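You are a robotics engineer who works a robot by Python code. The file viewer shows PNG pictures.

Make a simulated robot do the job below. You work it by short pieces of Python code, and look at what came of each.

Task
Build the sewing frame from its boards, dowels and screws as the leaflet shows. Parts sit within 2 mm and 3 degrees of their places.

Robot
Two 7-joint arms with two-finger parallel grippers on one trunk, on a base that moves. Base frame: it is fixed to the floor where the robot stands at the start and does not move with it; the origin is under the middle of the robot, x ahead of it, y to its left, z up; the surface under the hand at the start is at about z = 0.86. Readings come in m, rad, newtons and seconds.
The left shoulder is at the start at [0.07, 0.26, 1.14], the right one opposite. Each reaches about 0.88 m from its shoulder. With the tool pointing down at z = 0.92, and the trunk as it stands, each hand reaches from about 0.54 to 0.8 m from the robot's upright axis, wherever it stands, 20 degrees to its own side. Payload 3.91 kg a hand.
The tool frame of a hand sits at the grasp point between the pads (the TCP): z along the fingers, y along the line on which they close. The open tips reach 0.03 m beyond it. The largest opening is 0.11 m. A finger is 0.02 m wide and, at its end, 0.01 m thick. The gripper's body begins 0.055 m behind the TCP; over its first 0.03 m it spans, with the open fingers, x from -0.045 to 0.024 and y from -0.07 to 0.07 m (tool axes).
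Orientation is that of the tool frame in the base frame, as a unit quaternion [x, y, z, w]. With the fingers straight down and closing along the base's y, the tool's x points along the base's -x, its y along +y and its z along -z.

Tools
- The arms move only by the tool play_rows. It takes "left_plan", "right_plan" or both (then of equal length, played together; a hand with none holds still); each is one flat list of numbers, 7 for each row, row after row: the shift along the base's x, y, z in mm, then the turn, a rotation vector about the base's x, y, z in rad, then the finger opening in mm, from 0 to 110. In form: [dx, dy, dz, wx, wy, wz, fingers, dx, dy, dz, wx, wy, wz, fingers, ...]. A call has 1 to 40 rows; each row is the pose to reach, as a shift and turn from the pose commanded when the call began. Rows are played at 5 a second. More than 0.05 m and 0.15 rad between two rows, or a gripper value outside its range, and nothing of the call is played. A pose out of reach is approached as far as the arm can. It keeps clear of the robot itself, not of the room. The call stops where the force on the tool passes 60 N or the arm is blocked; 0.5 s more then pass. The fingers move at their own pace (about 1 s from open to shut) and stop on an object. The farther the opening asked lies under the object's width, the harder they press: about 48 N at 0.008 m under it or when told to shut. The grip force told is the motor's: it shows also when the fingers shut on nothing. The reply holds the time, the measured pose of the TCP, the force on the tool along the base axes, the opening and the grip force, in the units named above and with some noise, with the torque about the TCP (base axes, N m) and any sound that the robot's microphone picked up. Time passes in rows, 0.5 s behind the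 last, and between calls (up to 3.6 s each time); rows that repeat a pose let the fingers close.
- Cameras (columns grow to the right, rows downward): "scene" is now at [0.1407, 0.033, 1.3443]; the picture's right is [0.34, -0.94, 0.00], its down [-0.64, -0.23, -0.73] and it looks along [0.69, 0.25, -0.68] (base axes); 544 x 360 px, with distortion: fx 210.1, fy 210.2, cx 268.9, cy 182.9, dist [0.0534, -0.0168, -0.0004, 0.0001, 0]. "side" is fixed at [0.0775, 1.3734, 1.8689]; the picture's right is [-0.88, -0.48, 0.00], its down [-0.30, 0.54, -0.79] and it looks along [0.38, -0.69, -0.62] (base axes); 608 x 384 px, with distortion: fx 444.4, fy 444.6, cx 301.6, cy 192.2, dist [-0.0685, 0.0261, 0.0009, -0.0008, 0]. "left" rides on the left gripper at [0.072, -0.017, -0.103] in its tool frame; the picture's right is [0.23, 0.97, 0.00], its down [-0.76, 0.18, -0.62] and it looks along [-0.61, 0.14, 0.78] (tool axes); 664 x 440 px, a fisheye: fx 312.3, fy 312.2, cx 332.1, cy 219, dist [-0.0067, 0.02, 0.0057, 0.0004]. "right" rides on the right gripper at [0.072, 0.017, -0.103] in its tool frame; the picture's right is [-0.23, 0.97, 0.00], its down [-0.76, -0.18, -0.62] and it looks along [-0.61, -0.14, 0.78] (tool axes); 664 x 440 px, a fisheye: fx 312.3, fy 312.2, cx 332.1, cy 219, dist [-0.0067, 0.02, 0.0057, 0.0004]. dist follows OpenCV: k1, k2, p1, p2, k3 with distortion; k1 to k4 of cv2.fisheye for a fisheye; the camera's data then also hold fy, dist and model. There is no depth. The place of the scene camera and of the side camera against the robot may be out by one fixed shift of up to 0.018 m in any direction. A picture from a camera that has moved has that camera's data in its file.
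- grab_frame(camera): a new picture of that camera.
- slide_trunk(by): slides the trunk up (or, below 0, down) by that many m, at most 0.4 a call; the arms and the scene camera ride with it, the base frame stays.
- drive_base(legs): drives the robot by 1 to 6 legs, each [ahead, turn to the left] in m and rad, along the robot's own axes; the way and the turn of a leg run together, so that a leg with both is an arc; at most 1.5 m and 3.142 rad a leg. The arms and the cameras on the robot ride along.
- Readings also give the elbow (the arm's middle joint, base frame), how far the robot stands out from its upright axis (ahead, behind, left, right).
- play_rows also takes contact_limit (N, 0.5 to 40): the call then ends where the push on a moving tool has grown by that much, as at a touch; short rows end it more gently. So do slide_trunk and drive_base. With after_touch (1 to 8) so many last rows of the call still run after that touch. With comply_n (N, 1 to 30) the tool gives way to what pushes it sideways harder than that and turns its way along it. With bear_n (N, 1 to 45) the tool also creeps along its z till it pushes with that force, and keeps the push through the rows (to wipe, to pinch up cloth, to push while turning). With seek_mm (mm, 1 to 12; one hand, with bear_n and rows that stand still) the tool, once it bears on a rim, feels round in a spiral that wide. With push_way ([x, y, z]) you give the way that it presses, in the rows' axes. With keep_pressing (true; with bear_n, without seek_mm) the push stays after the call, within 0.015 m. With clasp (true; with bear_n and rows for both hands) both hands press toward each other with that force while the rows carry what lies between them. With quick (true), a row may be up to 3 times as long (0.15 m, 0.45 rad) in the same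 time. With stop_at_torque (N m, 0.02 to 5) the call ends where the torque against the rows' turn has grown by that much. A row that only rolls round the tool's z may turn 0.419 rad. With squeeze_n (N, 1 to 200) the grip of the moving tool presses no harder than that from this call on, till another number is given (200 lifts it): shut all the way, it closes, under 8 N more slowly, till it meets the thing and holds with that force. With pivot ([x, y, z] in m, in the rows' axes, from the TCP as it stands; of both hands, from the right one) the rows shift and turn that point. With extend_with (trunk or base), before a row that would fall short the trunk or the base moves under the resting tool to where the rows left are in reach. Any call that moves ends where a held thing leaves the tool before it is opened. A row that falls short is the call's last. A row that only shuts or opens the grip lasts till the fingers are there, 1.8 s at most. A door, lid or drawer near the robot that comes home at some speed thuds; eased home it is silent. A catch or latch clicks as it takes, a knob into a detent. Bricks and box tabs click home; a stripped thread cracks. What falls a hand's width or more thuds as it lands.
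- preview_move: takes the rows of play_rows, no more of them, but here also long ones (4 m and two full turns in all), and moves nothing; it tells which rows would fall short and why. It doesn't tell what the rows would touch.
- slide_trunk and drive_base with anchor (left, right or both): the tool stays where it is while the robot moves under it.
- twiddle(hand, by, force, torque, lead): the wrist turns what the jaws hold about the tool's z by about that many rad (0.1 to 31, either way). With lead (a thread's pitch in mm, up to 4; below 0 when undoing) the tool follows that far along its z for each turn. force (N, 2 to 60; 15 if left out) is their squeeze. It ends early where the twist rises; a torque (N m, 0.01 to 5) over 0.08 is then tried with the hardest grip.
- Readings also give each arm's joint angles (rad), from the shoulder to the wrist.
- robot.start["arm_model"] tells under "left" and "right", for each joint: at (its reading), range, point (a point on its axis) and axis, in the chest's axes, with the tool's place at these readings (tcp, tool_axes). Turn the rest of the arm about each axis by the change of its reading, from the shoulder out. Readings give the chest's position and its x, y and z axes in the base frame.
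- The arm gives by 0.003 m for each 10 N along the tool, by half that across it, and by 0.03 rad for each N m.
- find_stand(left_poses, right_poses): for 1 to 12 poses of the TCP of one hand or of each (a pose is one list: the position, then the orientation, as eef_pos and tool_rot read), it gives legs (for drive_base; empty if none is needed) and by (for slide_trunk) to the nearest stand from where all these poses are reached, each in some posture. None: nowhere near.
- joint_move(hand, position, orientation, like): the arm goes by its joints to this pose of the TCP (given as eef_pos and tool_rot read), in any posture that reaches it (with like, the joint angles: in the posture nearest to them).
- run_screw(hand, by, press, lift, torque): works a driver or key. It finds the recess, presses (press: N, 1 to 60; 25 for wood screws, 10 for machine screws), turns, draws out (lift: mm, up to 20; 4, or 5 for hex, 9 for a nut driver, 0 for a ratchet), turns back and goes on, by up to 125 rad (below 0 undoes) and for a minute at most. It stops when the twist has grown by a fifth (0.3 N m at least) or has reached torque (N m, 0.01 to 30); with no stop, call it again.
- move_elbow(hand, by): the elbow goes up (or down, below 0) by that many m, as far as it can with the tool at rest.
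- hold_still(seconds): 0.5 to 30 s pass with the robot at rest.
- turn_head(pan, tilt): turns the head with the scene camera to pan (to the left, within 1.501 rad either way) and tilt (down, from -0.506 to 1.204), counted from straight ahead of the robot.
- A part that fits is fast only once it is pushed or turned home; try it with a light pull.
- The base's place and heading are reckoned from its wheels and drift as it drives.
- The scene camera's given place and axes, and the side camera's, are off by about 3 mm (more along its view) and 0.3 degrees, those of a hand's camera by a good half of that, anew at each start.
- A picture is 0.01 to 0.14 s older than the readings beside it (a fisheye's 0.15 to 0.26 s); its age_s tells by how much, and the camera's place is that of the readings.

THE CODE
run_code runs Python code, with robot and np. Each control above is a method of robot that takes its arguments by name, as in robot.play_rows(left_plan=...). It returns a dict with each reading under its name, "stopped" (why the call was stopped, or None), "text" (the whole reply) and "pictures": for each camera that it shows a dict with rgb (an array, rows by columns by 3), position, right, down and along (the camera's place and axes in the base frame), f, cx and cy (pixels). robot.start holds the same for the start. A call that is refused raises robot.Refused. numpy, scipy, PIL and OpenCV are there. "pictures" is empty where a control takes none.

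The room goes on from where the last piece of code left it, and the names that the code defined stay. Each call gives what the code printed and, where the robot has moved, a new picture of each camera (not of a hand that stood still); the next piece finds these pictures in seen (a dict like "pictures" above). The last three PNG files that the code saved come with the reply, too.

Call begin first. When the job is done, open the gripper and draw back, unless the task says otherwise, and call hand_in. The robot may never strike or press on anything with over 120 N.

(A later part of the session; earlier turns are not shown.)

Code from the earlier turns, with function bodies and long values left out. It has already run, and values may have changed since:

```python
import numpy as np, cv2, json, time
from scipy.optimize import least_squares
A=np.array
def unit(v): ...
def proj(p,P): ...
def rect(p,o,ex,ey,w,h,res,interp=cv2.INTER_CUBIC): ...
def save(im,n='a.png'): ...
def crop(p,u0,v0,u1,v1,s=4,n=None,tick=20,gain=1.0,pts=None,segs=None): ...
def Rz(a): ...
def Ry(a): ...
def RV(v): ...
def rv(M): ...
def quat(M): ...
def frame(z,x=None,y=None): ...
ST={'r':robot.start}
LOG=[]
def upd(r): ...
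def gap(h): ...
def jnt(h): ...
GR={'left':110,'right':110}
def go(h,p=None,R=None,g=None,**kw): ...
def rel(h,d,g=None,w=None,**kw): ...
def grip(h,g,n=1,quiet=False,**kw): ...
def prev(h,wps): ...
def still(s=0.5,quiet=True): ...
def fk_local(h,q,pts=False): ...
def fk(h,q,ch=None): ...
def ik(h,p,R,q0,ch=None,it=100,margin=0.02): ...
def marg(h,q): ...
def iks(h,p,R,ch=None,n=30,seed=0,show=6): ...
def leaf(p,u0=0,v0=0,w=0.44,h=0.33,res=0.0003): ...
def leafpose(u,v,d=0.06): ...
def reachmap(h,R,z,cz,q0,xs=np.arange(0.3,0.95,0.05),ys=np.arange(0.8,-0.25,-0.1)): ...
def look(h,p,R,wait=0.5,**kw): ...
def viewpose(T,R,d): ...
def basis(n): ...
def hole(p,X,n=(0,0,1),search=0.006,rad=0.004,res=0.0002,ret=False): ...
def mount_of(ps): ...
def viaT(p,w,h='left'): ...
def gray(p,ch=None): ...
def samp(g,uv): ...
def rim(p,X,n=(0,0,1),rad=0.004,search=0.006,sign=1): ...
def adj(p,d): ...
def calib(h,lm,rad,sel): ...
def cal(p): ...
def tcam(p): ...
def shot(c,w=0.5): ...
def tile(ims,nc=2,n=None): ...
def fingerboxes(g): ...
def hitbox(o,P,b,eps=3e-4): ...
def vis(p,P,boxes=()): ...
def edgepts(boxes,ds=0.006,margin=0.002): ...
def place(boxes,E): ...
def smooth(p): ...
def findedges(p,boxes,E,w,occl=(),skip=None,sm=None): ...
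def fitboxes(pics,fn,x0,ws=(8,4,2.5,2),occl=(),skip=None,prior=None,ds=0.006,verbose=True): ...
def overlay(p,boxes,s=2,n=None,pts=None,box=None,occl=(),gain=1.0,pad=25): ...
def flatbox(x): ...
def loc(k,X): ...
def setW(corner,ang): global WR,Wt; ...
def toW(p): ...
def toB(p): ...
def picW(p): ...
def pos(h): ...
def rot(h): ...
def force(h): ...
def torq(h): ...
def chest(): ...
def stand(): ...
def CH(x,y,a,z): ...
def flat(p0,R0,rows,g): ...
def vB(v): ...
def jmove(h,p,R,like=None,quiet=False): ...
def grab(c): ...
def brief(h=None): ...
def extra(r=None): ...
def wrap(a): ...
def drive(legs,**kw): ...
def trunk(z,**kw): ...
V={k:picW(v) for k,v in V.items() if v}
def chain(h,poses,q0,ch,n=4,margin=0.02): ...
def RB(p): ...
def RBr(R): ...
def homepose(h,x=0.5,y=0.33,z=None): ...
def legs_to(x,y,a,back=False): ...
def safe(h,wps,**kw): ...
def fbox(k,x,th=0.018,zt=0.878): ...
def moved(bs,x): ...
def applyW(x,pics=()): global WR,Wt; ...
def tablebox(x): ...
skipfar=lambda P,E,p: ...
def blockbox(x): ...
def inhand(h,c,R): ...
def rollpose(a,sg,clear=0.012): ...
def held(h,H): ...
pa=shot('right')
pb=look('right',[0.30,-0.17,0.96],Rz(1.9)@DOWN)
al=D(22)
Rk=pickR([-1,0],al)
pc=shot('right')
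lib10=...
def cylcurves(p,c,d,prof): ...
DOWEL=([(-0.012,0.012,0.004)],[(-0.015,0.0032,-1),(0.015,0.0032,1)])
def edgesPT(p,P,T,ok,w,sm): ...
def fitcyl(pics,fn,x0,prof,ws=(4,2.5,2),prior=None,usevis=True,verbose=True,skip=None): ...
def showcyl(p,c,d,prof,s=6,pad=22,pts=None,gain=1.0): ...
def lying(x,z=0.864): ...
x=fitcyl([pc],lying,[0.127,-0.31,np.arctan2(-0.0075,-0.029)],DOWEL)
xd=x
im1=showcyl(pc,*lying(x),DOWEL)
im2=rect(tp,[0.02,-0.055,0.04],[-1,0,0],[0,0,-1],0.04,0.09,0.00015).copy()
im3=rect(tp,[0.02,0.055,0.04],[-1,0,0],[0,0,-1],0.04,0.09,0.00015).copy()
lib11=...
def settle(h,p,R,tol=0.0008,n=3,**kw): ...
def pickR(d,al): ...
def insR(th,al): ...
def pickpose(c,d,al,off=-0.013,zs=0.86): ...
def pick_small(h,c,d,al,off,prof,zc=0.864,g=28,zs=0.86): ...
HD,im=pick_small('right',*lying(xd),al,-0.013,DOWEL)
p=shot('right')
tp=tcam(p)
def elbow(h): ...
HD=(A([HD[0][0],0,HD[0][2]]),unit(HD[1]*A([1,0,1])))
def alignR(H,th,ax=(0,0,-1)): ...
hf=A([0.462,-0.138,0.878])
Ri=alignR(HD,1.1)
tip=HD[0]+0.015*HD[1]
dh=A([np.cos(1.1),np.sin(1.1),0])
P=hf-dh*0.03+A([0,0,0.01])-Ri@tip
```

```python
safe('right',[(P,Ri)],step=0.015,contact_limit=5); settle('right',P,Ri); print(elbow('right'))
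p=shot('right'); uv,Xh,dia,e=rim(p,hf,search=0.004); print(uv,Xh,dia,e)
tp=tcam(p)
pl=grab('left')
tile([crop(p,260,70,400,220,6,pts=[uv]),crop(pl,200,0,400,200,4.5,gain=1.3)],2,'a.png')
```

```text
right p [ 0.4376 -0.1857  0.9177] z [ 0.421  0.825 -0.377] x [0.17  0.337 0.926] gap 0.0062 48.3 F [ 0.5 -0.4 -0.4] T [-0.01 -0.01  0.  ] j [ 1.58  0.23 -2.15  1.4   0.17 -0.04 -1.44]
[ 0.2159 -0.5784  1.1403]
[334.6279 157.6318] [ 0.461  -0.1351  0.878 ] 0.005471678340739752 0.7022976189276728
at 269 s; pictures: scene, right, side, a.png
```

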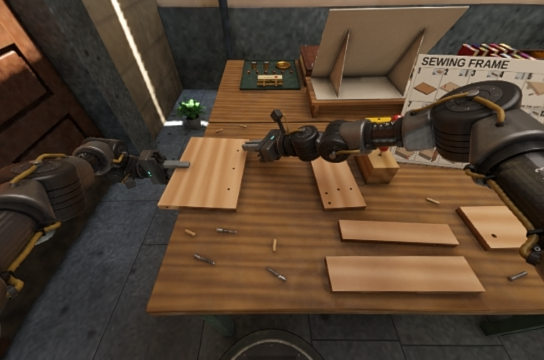

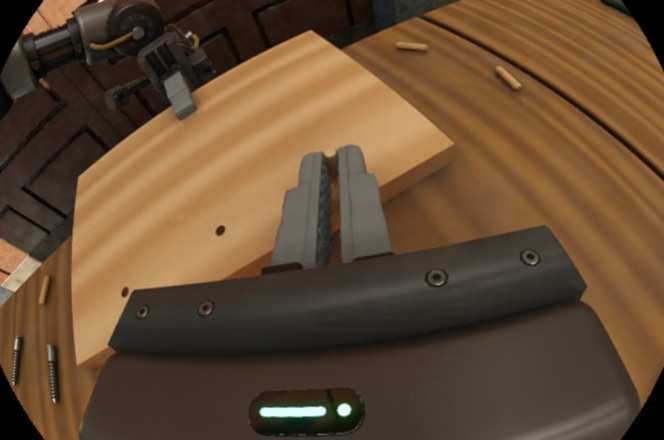

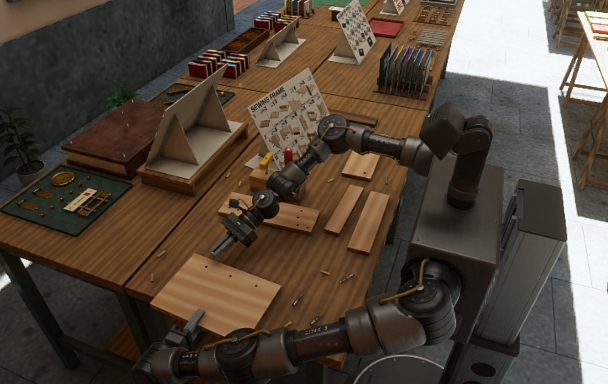

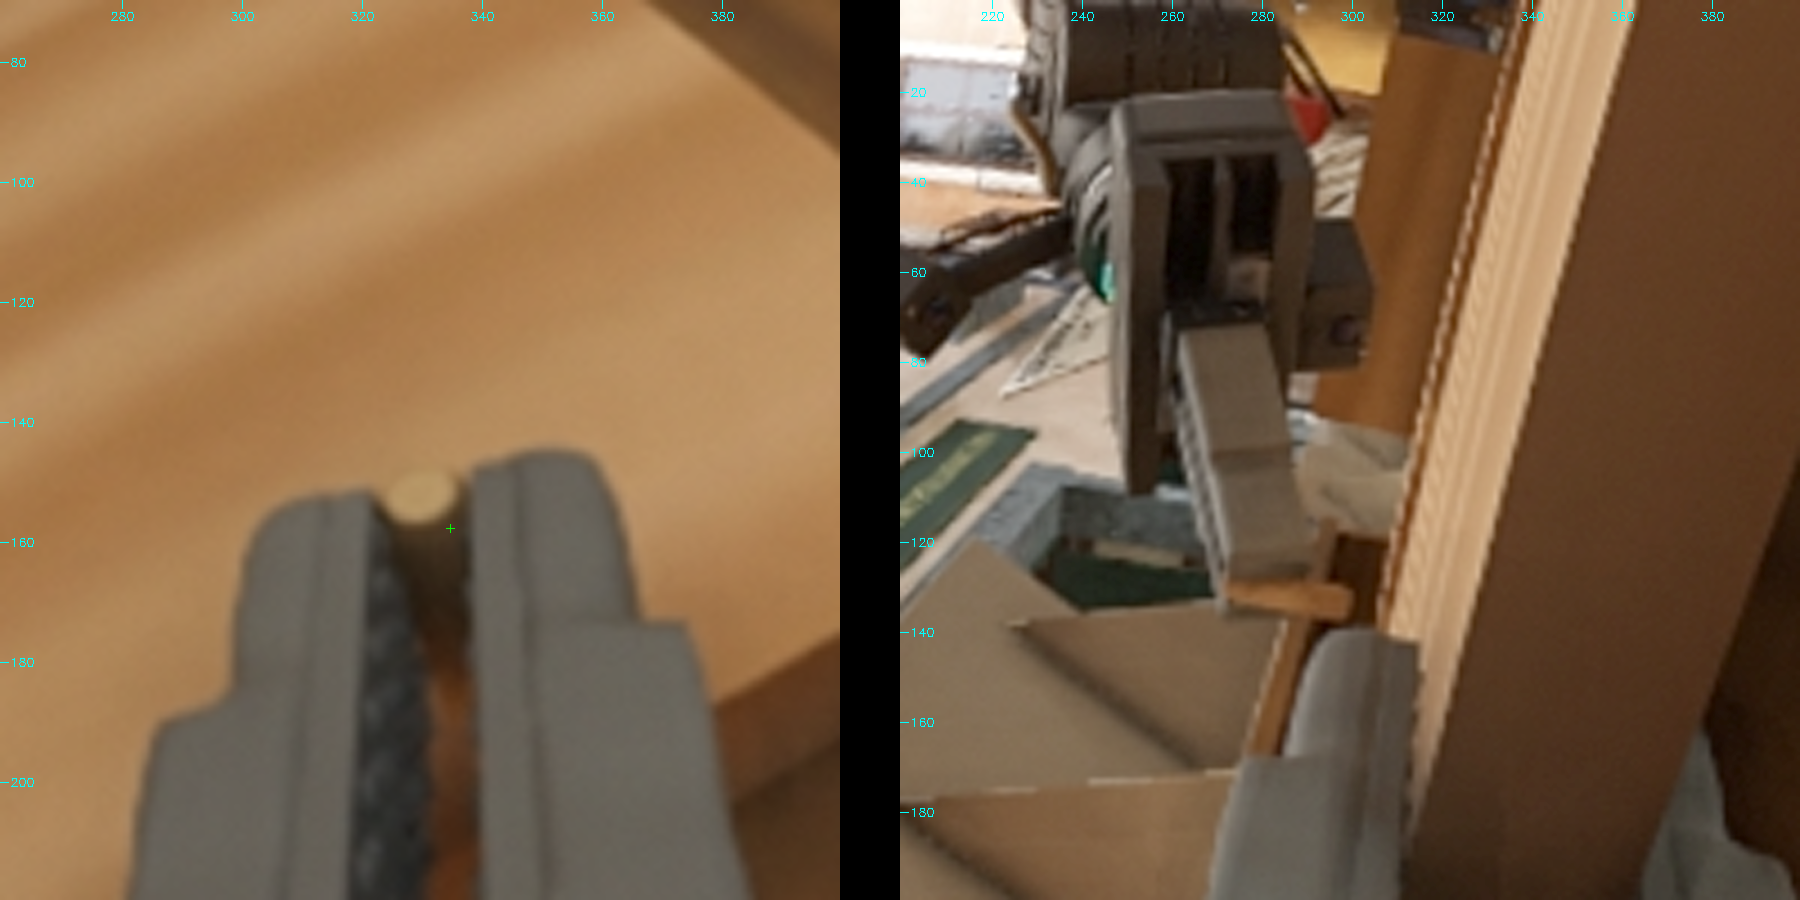

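```python
lib12=r'''
def xf(T,P): return A(P,float)@T[1].T+T[0]
def inv(T): return (-T[1].T@T[0],T[1].T)
def mul(T,U): return (T[0]+T[1]@U[0],T[1]@U[1])
def wboxes(T,bs): return [(T[0]+T[1]@c,T[1]@R,hs) for c,R,hs in bs]
def dT(T,x,c=None):
    c=T[0] if c is None else c; R=RV(x[3:6]); return (c+R@(T[0]-c)+x[:3],R@T[1])
def bx(lo,hi):
    lo=A(lo,float)/1000;hi=A(hi,float)/1000; return ((lo+hi)/2,np.eye(3),(hi-lo)/2)
def circ(c,n,r,k=16):
    e1,e2=basis(n); an=np.arange(k)*2*np.pi/k
    return c+r*(np.cos(an)[:,None]*e1+np.sin(an)[:,None]*e2),-np.sin(an)[:,None]*e1+np.cos(an)[:,None]*e2
def fit6(pics,T,bs,holes=(),prior=(.01,.01,.001,.003,.003,.05),ws=(5,3,2,1.5),occl=(),skip=None,ds=0.005,c=None,hw=1.5,verbose=True,zmin=0.8615):
    """bs: boxes and holes (c,n,r) in the thing's frame"""
    if bs:
        E=edgepts(bs,ds); PL,TL=place(bs,E)
    else: PL=np.zeros((0,3));TL=np.zeros((0,3))
    NL=np.zeros_like(PL); W=np.ones(len(PL))
    for hc_,n,r in holes:
        P,Tt=circ(A(hc_,float),n,r); PL=np.r_[PL,P]; TL=np.r_[TL,Tt]; NL=np.r_[NL,np.tile(n,(len(P),1))]; W=np.r_[W,np.full(len(P),hw)]
    x=np.zeros(6); sms=[smooth(p) for p in pics]; pr=A(prior,float)
    for w in ws:
        U=dT(T,x,c); P=xf(U,PL); Tt=TL@U[1].T; N=NL@U[1].T; wb=wboxes(U,bs); F=[]
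        for p,sm in zip(pics,sms):
            v=p['position']-P; v/=np.linalg.norm(v,axis=1)[:,None]
            ok=vis(p,P,wb+list(occl))&(((N*v).sum(1)>0.3)|(np.abs(N).sum(1)==0))
            if zmin: ok&=P[:,2]>zmin
            if skip is not None: ok&=~skip(P,PL,p)
            F.append(edgesPT(p,P,Tt,ok,w,sm))
        def res(x):
            P=xf(dT(T,x,c),PL)
            return np.concatenate([((proj(p,P[i])-uv)*n).sum(1)*wt*W[i] for p,(i,uv,n,wt) in zip(pics,F) if len(i)])
        sc=max(0.35,w/5)
        def res2(x):
            r=res(x); return np.r_[np.sign(r)*sc*np.sqrt(np.log1p((r/sc)**2)),x/pr*1.0]
        s=least_squares(res2,x,x_scale=0.001); x=s.x
    r=res(x)
    if verbose: print('fit n',[len(f[0]) for f in F],'med %.2f in %.2f'%(np.median(np.abs(r)),np.mean(np.abs(r)<0.7)),'d',np.round(x[:3]*1000,1),np.round(np.rad2deg(x[3:]),2))
    return dT(T,x,c)
def show6(p,T,bs,holes=(),s=2,box=None,gain=1.0,pts=None,occl=(),n=None):
    ps=[] if pts is None else [A(q,float) for q in pts]
    for hc_,nn,r in holes:
        X=xf(T,hc_)
        if (T[1]@A(nn))@(p['position']-X)>0: ps.append(X)
    return overlay(p,wboxes(T,bs),s,n,pts=ps or None,box=box,gain=gain,occl=occl)
def pT(T): return 'o %s X %s Y %s Z %s'%(np.round(T[0],4),np.round(T[1][:,0],4),np.round(T[1][:,1],4),np.round(T[1][:,2],4))
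mm=lambda *a:A(a,float)/1000
# product frame: X right, Y back, Z up, in mm; origin under the middle of the uprights' front line
PB={'base':bx((-150,26,52),(150,236,70)),'foot':bx((-130,195.5,0),(130,213.5,52)),'LU':bx((-168,0,0),(-150,112,330)),'RU':bx((150,0,0),(168,112,330)),
    'dark':bx((-150,8,0),(150,26,68)),'bar':bx((-150,19,249.5),(150,37,319.5))}
'''
open('lib12.py','w').write(lib12); exec(lib12)
# base, underside up: Y -> -y (yaw -0.064), Z -> -z
Rb=Rz(-0.064)@np.stack([[1,0,0],[0,-1,0],[0,0,-1]],1)
Tb=(A([0.3767,-0.1325,0.878])-Rb@mm(0,204.5,52),Rb)
for q in (pa,pb):
    T=fit6([q],Tb,[PB['base']]); 
    for X in (-85,0,85):
        X0=xf(T,mm(X,204.5,52))
        if vis(q,X0[None])[0]:
            uv,Xh,dia,e=rim(q,X0,n=-T[1][:,2],search=0.003); print(X,np.round(xf(inv(T),Xh)*1000,2),np.round(dia*1000,2),round(e,2))
Tb=fit6([pa,pb],Tb,[PB['base']]); print(pT(Tb))
T=fit6([p],Tb,[PB['base']]); print(xf(T,mm(85,204.5,52)),xf(Tb,mm(85,204.5,52)))
show6(p,T,[PB['base']],n='a.png',s=2.5);
```

```text
fit n [38] med 0.06 in 1.00 d [-0.2  0.7  0. ] [ 0.    0.   -0.01]
-85 [-84.99 204.95  52.  ] 7.05 0.13
0 [ -0.06 205.07  52.  ] 6.26 0.1
fit n [117] med 0.06 in 0.99 d [-0.2  0.7  0.1] [ 0.08 -0.04 -0.07]
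-85 [-85.18 204.9   52.  ] 7.34 0.1
85 [ 84.97 204.9   52.  ] 7.28 0.08
fit n [38, 117] med 0.06 in 0.99 d [-0.2  0.7  0.1] [ 0.08 -0.04 -0.07]
o [0.3896 0.0722 0.9301] X [ 0.9979 -0.0651  0.0006] Y [-0.0651 -0.9979 -0.0014] Z [ 0.0007  0.0014 -1.    ]
fit n [149] med 0.09 in 1.00 d [ 0.4 -1.   0.2] [ 0.1  -0.06  0.15]
[ 0.4621 -0.138   0.8777] [ 0.4611 -0.1373  0.8779]
at 269 s; pictures: a.png
```

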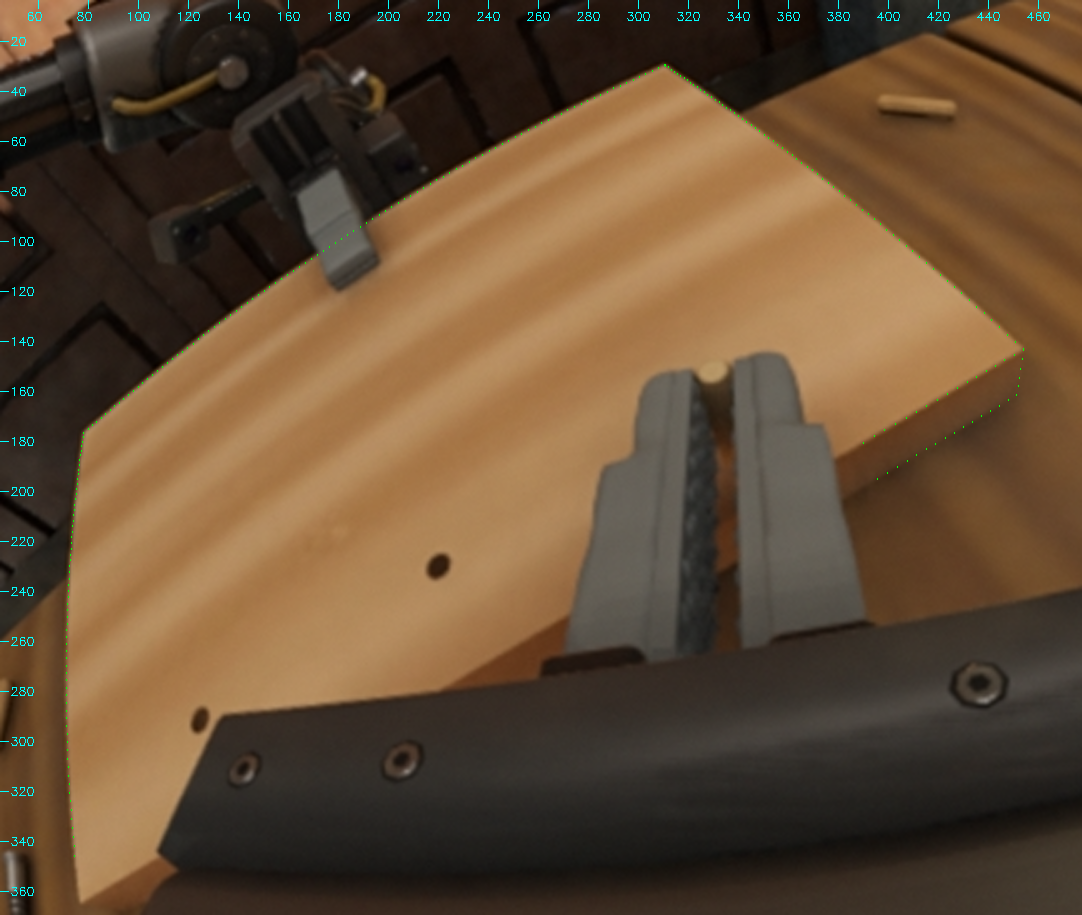

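```python
PB['foot']=bx((-130,196,0),(130,214,52))
lib13=r'''
def nudge(h,d,w=(0,0,0),quiet=True,n=1,hold=0,**kw):
    """pure relative move of the commanded pose"""
    rows=[]
    for i in range(1,n+1): rows+=list(WR.T@A(d,float)*1000*i/n)+list(WR.T@A(w,float)*i/n)+[GR[h]]
    rows+=rows[-7:]*hold
    r=upd(robot.play_rows(**{h+'_plan':[float(x) for x in rows]},**kw))
    if not quiet: brief(h); extra()
    return r
def servo(h,tipL,target,axis,standoff,n=4,tol=0.0005,verbose=True):
    """target(pic)->world point; brings the tool point tipL to standoff before it along axis"""
    axis=unit(axis)
    for i in range(n):
        p=shot(h); X=target(p); e=X-axis*standoff-(p['tp']+p['tR']@tipL); lat=e-axis*(e@axis)
        if verbose: print('  err',np.round(e*1000,2))
        if np.linalg.norm(lat)<tol and abs(e@axis)<0.0012: break
        if i<n-1: nudge(h,e,n=max(1,int(np.linalg.norm(e)/0.008)+1),contact_limit=6)
    return p,X,e
def press(h,way,F,secs=1.0,seek=None,quiet=False,**kw):
    p0=pos(h); k=dict(kw)
    if seek: k['seek_mm']=seek
    r=upd(robot.play_rows(**{h+'_plan':[0,0,0,0,0,0,GR[h]]*int(secs*5)},bear_n=F,push_way=vB(way),**k))
    if not quiet: print('press moved',np.round((pos(h)-p0)*1000,1),'F',np.round(force(h),1),'T',np.round(torq(h),2),r['stopped']); extra()
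    return r
'''
open('lib13.py','w').write(lib13); exec(lib13)
BH=[(mm(X,205,52),A([0,0,-1.]),r) for X,r in ((-85,.0037),(0,.0032),(85,.0037))]
def tgt(L):
    def f(p):
        global Tb
        Tb=fit6([p],Tb,[PB['base']],BH,c=xf(Tb,L),prior=(.01,.01,.001,.002,.002,.02)); return xf(Tb,L)
    return f
p,X,e=servo('right',tip,tgt(mm(85,205,52)),[0,0,-1],0.004)
z0=(pos('right')+rot('right')@tip)[2]; print('tip z',z0)
r=nudge('right',[0,0,-0.009],n=9,contact_limit=3,quiet=False)
print('tip z',(pos('right')+rot('right')@tip)[2])
```

```text
fit n [165] med 0.09 in 0.99 d [ 1.1 -0.7 -0.1] [ 0.07 -0.04  0.17]
  err [13.27 26.76 -7.34]
fit n [147] med 0.09 in 1.00 d [ 0.2 -0.4 -0.2] [ 0.   -0.    0.02]
  err [ 0.01 -0.63 -0.36]
fit n [146] med 0.09 in 0.99 d [-0.2  1.1 -0.6] [-0.   -0.01  0.02]
  err [-0.63  0.27  0.19]
fit n [145] med 0.09 in 1.00 d [-0.5 -0.1  0.4] [ 0.03  0.01 -0.01]
  err [0.07 0.04 0.72]
tip z 0.8805691606664338
right p [ 0.4497 -0.1635  0.9053] z [ 0.422  0.827 -0.372] x [0.17  0.331 0.928] gap 0.0062 47.5 F [ 0.  -0.6 -1.3] T [ 0.    0.02 -0.02] j [ 1.53  0.16 -2.13  1.28  0.17 -0.01 -1.44]
STOPPED: stopped in row 6 (right hand): the force on the tool changed by as much as was asked; the commanded pose now lies on the row's line, as far along as the tool got
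  >> stopped in row 6 (right hand): the force on the tool changed by as much as was asked; the commanded pose now lies on the row's line, as far along as the tool got
tip z 0.8758439420223532
at 276 s; pictures: scene, right, side
```

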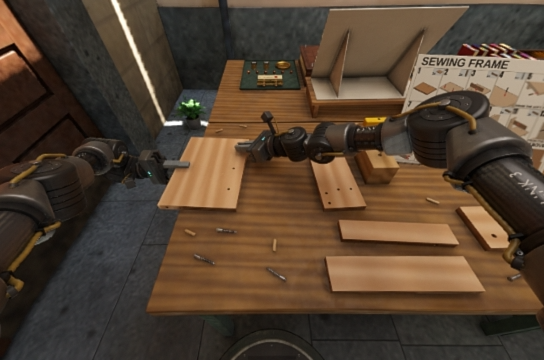

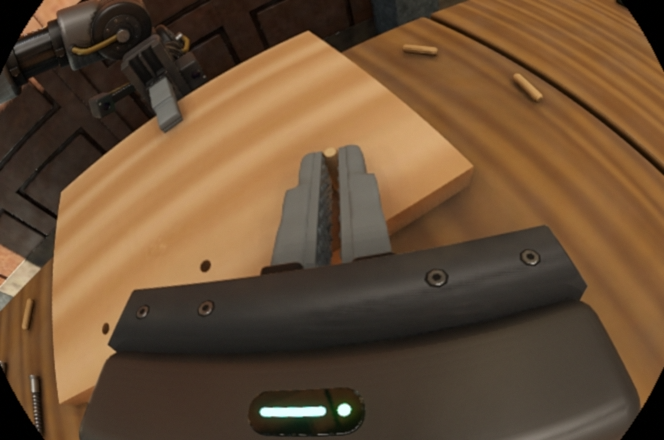

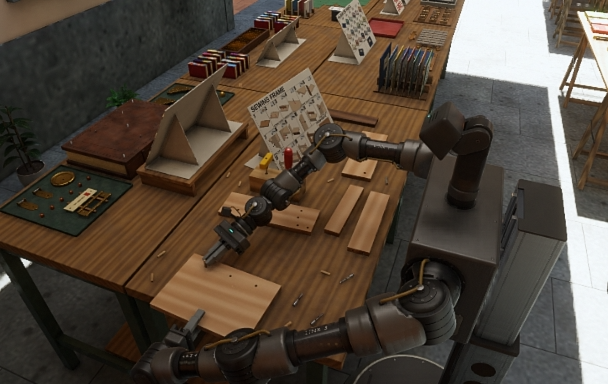

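```python
for i in range(7):
    nudge('right',[0,0,-0.001],hold=2,contact_limit=15)
    t_=pos('right')+rot('right')@tip
    print(np.round((t_-X)*1000,1),np.round(force('right'),1),np.round(torq('right'),2),ST['r']['stopped']); extra()
    if force('right')[2]>14: break
p=shot('right'); crop(p,280,120,380,220,7,'a.png');
```

```text
[-0.  -2.  -1.5] [-0.3 -1.6 -0.8] [-0.01 -0.05 -0.03] None
[-0.  -1.9 -1.7] [-0.  -1.8  1.2] [ 0.04 -0.08 -0.02] None
[-0.1 -2.  -2. ] [ 1.  -1.1  2.4] [ 0.05 -0.09 -0.03] None
[-1.  -1.1 -2.4] [ 1.6 -0.9  3.9] [ 0.08 -0.11 -0.04] None
[-1.1 -1.1 -2.8] [-0.8 -1.9  4.7] [ 0.11 -0.09 -0.02] None
[ 0.6 -1.3 -2.5] [ 1.6 -1.3  5.6] [ 0.18 -0.12 -0.02] None
[ 0.5 -1.2 -2.7] [-1.3 -1.5  6.6] [ 0.14 -0.09  0.01] None
at 282 s; pictures: scene, side, a.png
```

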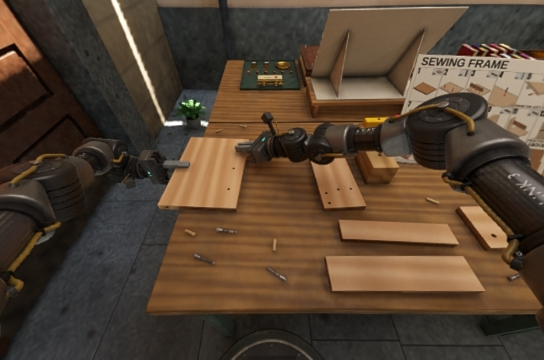

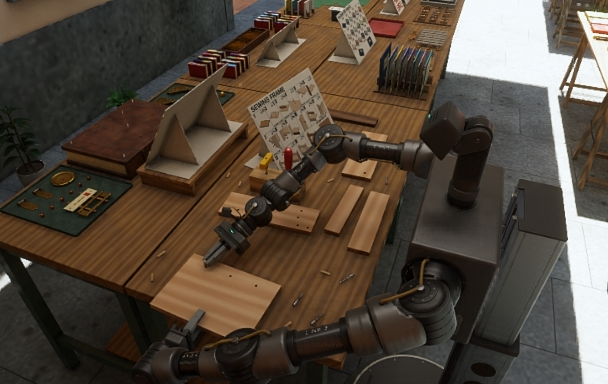

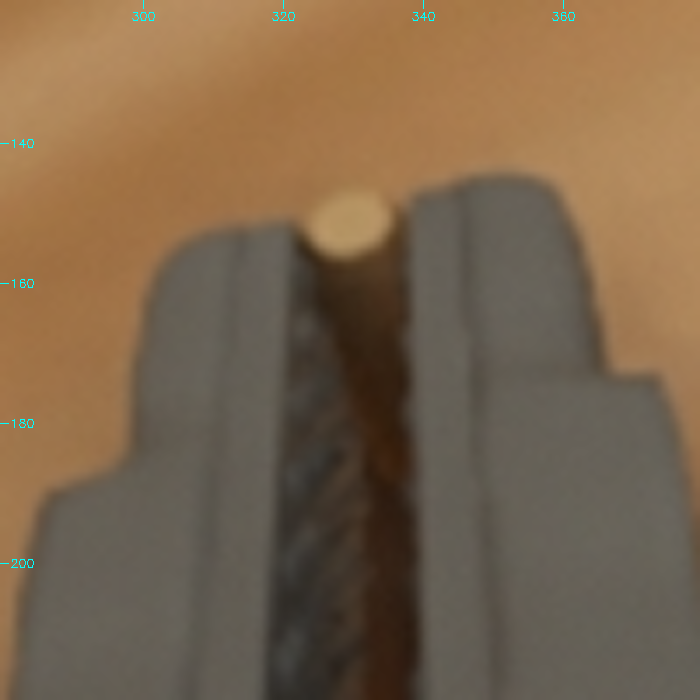

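```python
r=press('right',[0,0,-1],14,secs=1.0,seek=3)
print(np.round((pos('right')+rot('right')@tip-X)*1000,1))
p=shot('right'); pl=grab('left')
tile([crop(p,280,120,380,220,7),crop(pl,240,80,340,180,7,gain=1.3)],2,'a.png');
```

```text
press moved [-0.3  2.9 -2.3] F [-0.7 -0.8  7.7] T [ 0.06  0.   -0.01] stopped in row 5 (right hand): it sank and bears again, or is held from two sides; the commanded pose is now the measured one
  >> the right tool went since the first touch: [0.0006, 0.0034, -0.0027] | stopped in row 5 (right hand): it sank and bears again, or is held from two sides; the commanded pose is now the measured one
[ 0.5  1.5 -5.1]
at 293 s; pictures: scene, right, side, a.png
```

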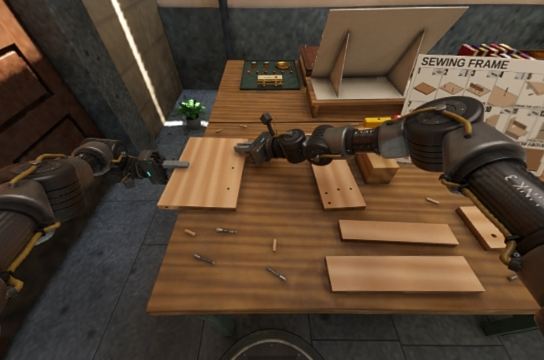

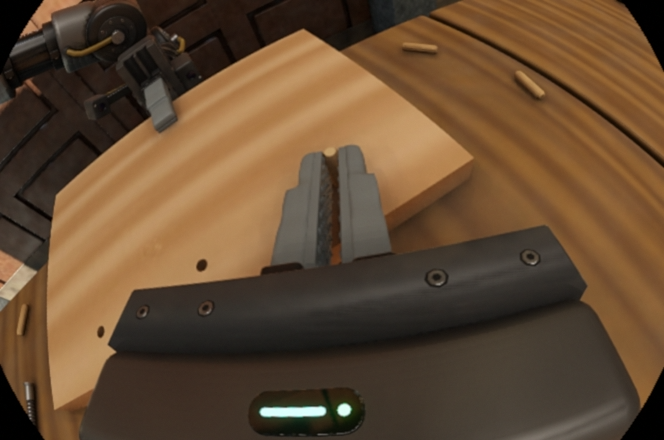

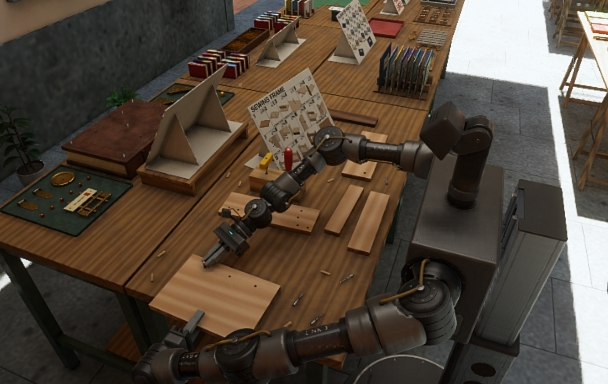

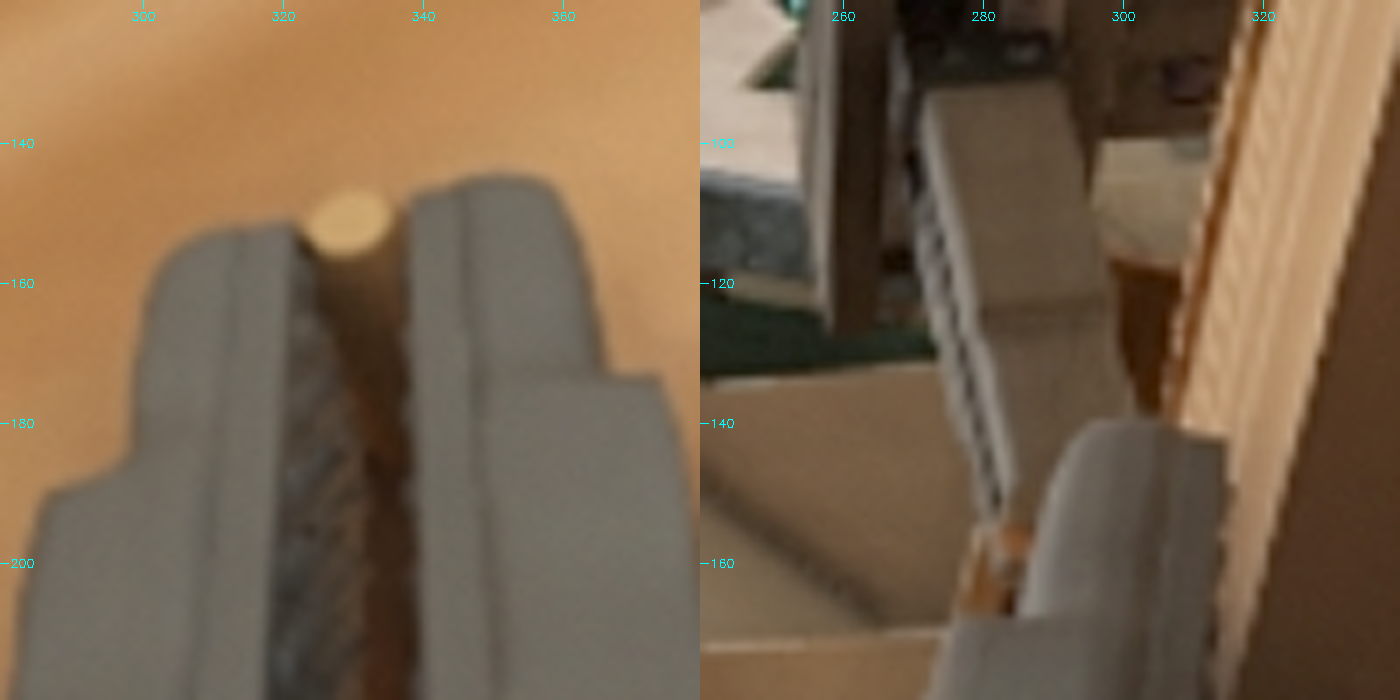

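```python
def relerr(p,L,tipL):
    X=tgt(L)(p); return np.round((p['tp']+p['tR']@tipL-X)*1000,2)
L=mm(85,205,52)
print(relerr(p,L,tip),'corner',relerr(p,L,A([-0.01,0,0.03])))
r=press('right',[0,0,-1],22,secs=3.0)
p=shot('right'); print(relerr(p,L,tip),'corner',relerr(p,L,A([-0.01,0,0.03])),force('right'))
crop(p,280,120,380,220,7,'a.png');
```

```text
fit n [157] med 0.08 in 0.97 d [1.6 2.7 0.9] [-0.03  0.06  0.76]
fit n [156] med 0.07 in 0.99 d [0. 0. 0.] [-0.02  0.02  0.01]
[-0.81 -1.33 -6.04] corner [-1.82 -3.26  2.95]
press moved [ 0.4  0.5 -4.3] F [-2.4 -2.3 18.9] T [ 0.48 -0.24  0.03] None
fit n [165] med 0.08 in 0.99 d [ 0.3  0.3 -0.9] [-0.03 -0.03  0.31]
fit n [165] med 0.08 in 0.98 d [-0.  0. -0.] [-0. -0. -0.]
[-0.28 -0.37 -8.54] corner [-1.42 -2.55  0.39] [-2.2044 -1.925  21.98  ]
at 296 s; pictures: scene, right, side, a.png
```

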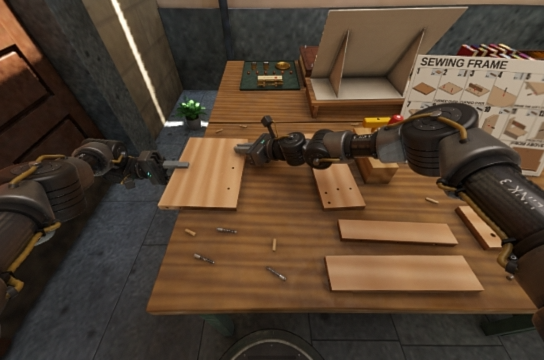

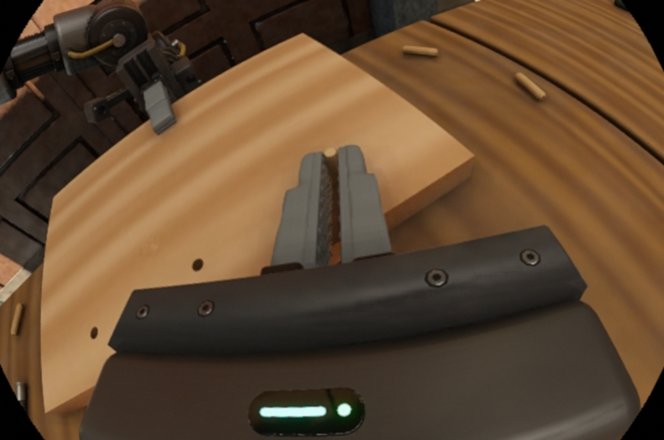

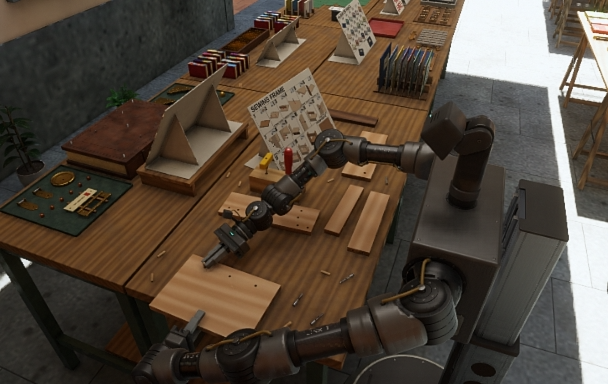

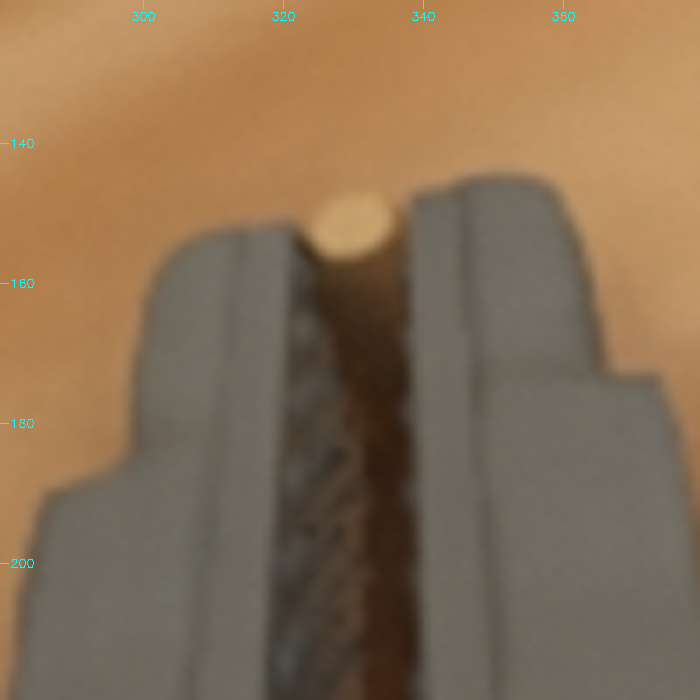

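```python
lib14=r'''
def unload(h,way,fmax=2.0,k=1.6,n=6):
    way=unit(way)
    for i in range(n):
        still(0.5); f=-force(h)@way
        if f<fmax: break
        nudge(h,-way*min(0.008,f/k/1000*0.7),n=2)
'''
open('lib14.py','w').write(lib14); exec(lib14)
unload('right',[0,0,-1]); brief('right')
grip('right',26,2)
nudge('right',-dh*0.035+A([0,0,0.005]),n=4)
p=shot('right'); X=tgt(L)(p)
def standing(x): return A([x[0],x[1],x[2]-0.015]),A([0,0,1.])
TOPD=([(0.0,0.012,0.004)],[])
def dowel_top(p,X,hguess,n=A([0,0,1.]),show=True,rng=0.004):
    """height of a standing dowel's top face over X"""
    g=gray(p); hs=np.arange(hguess-rng,hguess+rng,0.0001); e1,e2=basis(n); an=np.arange(24)*2*np.pi/24
    ring=np.cos(an)[:,None]*e1+np.sin(an)[:,None]*e2; sc=[]
    for h_ in hs:
        a=samp(g,proj(p,X+n*h_+ring*0.0024)); b=samp(g,proj(p,X+n*h_+ring*0.0036)); sc.append(np.abs((a-b).mean()))
    return hs[int(np.argmax(sc))]
hh=dowel_top(p,X,0.0215); print('height',hh)
showcyl(p,X+A([0,0,hh-0.015]),A([0,0,1.]),DOWEL,s=8,pts=[X,X+A([0,0,hh])]); save(showcyl(p,X+A([0,0,hh-0.015]),A([0,0,1.]),DOWEL,s=8,pts=[X,X+A([0,0,hh])]))
```

```text
right p [ 0.4517 -0.1586  0.8983] z [ 0.431  0.825 -0.365] x [0.171 0.322 0.931] gap 0.0062 47.2 F [-0.4  0.3  1.3] T [ 0.02 -0.02 -0.04] j [ 1.5   0.16 -2.1   1.25  0.16 -0.02 -1.46]
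right p [ 0.452  -0.1584  0.8981] z [ 0.433  0.825 -0.363] x [0.171 0.32  0.932] gap 0.0261 0.1 F [-0.3 -0.3  0.6] T [ 0.18 -0.17 -0.02] j [ 1.5   0.15 -2.1   1.25  0.16 -0.01 -1.46]
fit n [209] med 0.09 in 0.95 d [-0.7  1.1  1. ] [-0.04  0.08 -0.1 ]
height 0.019499999999999986
at 303 s; pictures: scene, right, side, a.png
```

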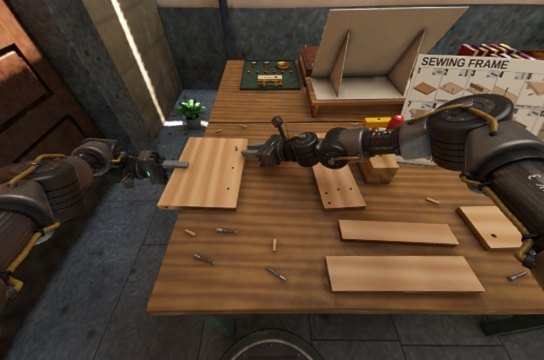

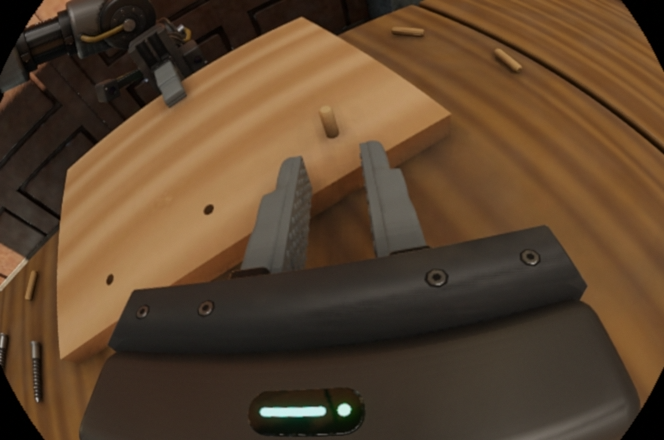

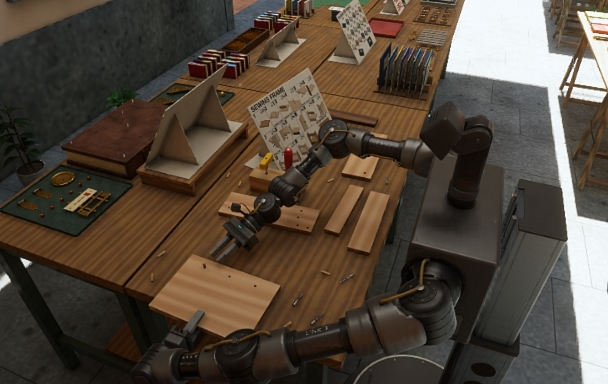

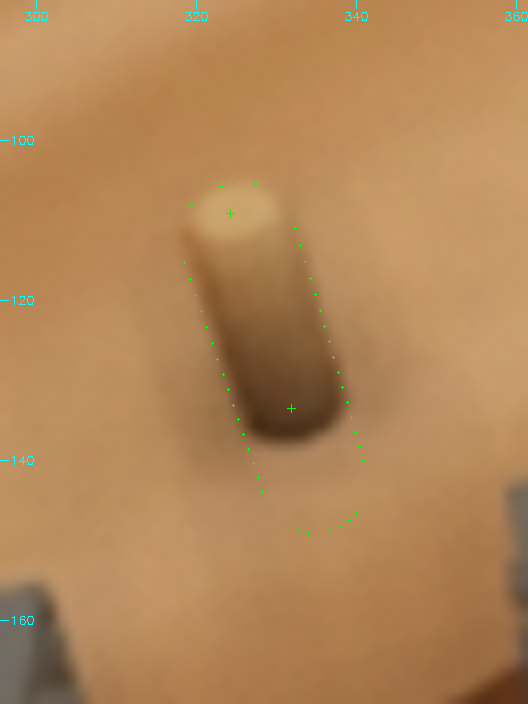

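```python
lib15=r'''
def press_side(h,X,hh,R,F=35,n=A([0,0,1.]),secs=3.0,zc=0.025,back=0.035):
    """press a standing dowel with the shut fingers' side"""
    dh=unit(R[:,2]-n*(R[:,2]@n)); K=X+n*hh+dh*0.003
    P=K-R@A([-0.01,0,zc])
    safe(h,[(P+n*0.008-dh*0.03,R)],quiet=True,step=0.015); grip(h,0,1,quiet=True)
    safe(h,[(P+n*0.005,R)],quiet=True,step=0.01,contact_limit=5); settle(h,P+n*0.005,R,tol=0.001,n=2)
    nudge(h,-n*0.012,n=8,contact_limit=3); still(0.5); h0=(pos(h)+rot(h)@A([-0.01,0,zc])-X)@n
    press(h,-n,F,secs=secs,quiet=True); still(0.5); h1=(pos(h)+rot(h)@A([-0.01,0,zc])-X)@n
    print('touch at %.1f, pressed to %.1f with'%(h0*1000,h1*1000),np.round(force(h),1),ST['r']['stopped']); extra()
    unload(h,-n,3); 
    safe(h,[(P+n*0.008,R),(P-dh*back-n*0.002,R)],quiet=True,step=0.01)
'''
open('lib15.py','w').write(lib15); exec(lib15)
press_side('right',X,0.020,Ri)
grip('right',26,1,quiet=True)
p=shot('right'); X=tgt(L)(p); hh=dowel_top(p,X,0.018); print('height',hh)
save(showcyl(p,X+A([0,0,hh-0.015]),A([0,0,1.]),DOWEL,s=8,pts=[X,X+A([0,0,hh])]))
for t in LOG[-14:]:
    for l in t.split('\n'):
        if 'sound' in l or 'heard' in l or 'click' in l: print(l)
```

```text
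touch at 19.7, pressed to 15.3 with [-3.1 -3.2 35. ] None
fit n [180] med 0.12 in 0.97 d [ 1.7  0.8 -0.5] [ 0.04 -0.09  0.3 ]
height 0.017699999999999976
at 322 s; pictures: scene, right, side, a.png
```

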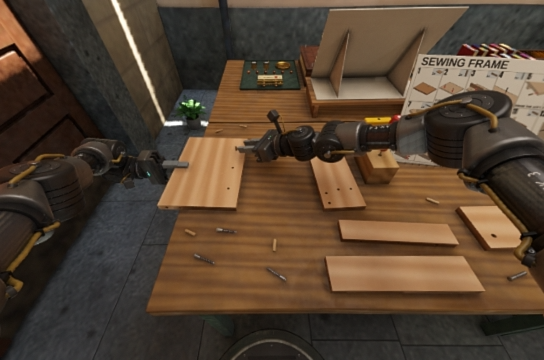

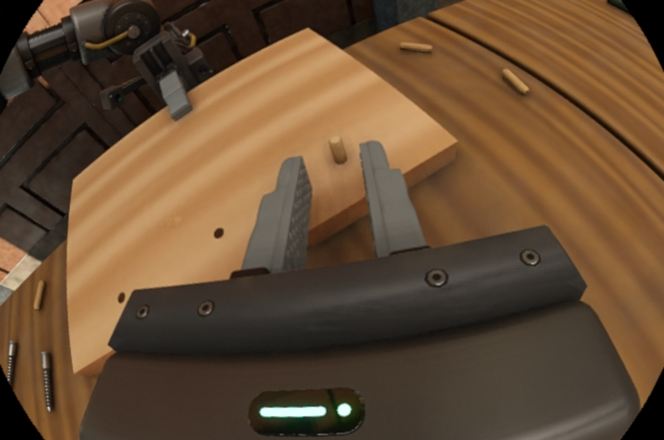

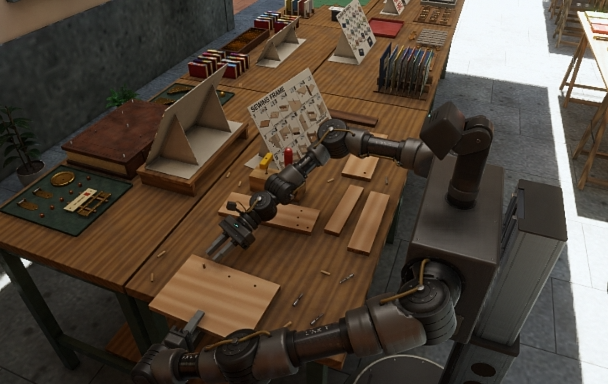

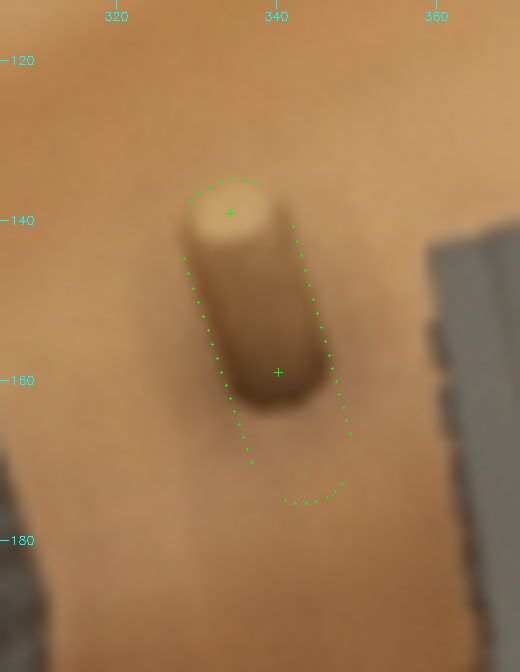

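```python
Rk2=pickR([-1,0.09],al)
safe('right',[(pos('right')+A([0,0,0.09]),None),([0.3,-0.25,1.03],Rz(0.6)@Ry(-0.8)@Rk),([0.17,-0.26,0.98],Rk2)],quiet=True)
x=fitcyl([pc],lying,[0.127,-0.256,np.arctan2(0.09,-1)],DOWEL); print(x)
HD,im=pick_small('right',*lying(x),al,-0.013,DOWEL); print(HD)
HD=(A([HD[0][0],0,HD[0][2]]),unit(HD[1]*A([1,0,1])))
p=shot('right'); tp=tcam(p)
tile([im,showcyl(tp,HD[0],HD[1],DOWEL,s=8,pad=20,gain=1.5)],2,'a.png')
```

```text
n [28] med 0.24 in 0.93
[ 0.127  -0.2558  3.0355]
n [46] med 0.41 in 0.78
refit [ 0.1287 -0.257   3.0162]
touch [-1.  -1.2 -0.6] True [-0.9  0.3  1.6]
gap 0.006 [0.1 0.2 0.4]
(array([-0.0028, -0.0012,  0.0309]), array([-0.9278,  0.0031,  0.373 ]))
at 336 s; pictures: scene, right, side, a.png
```

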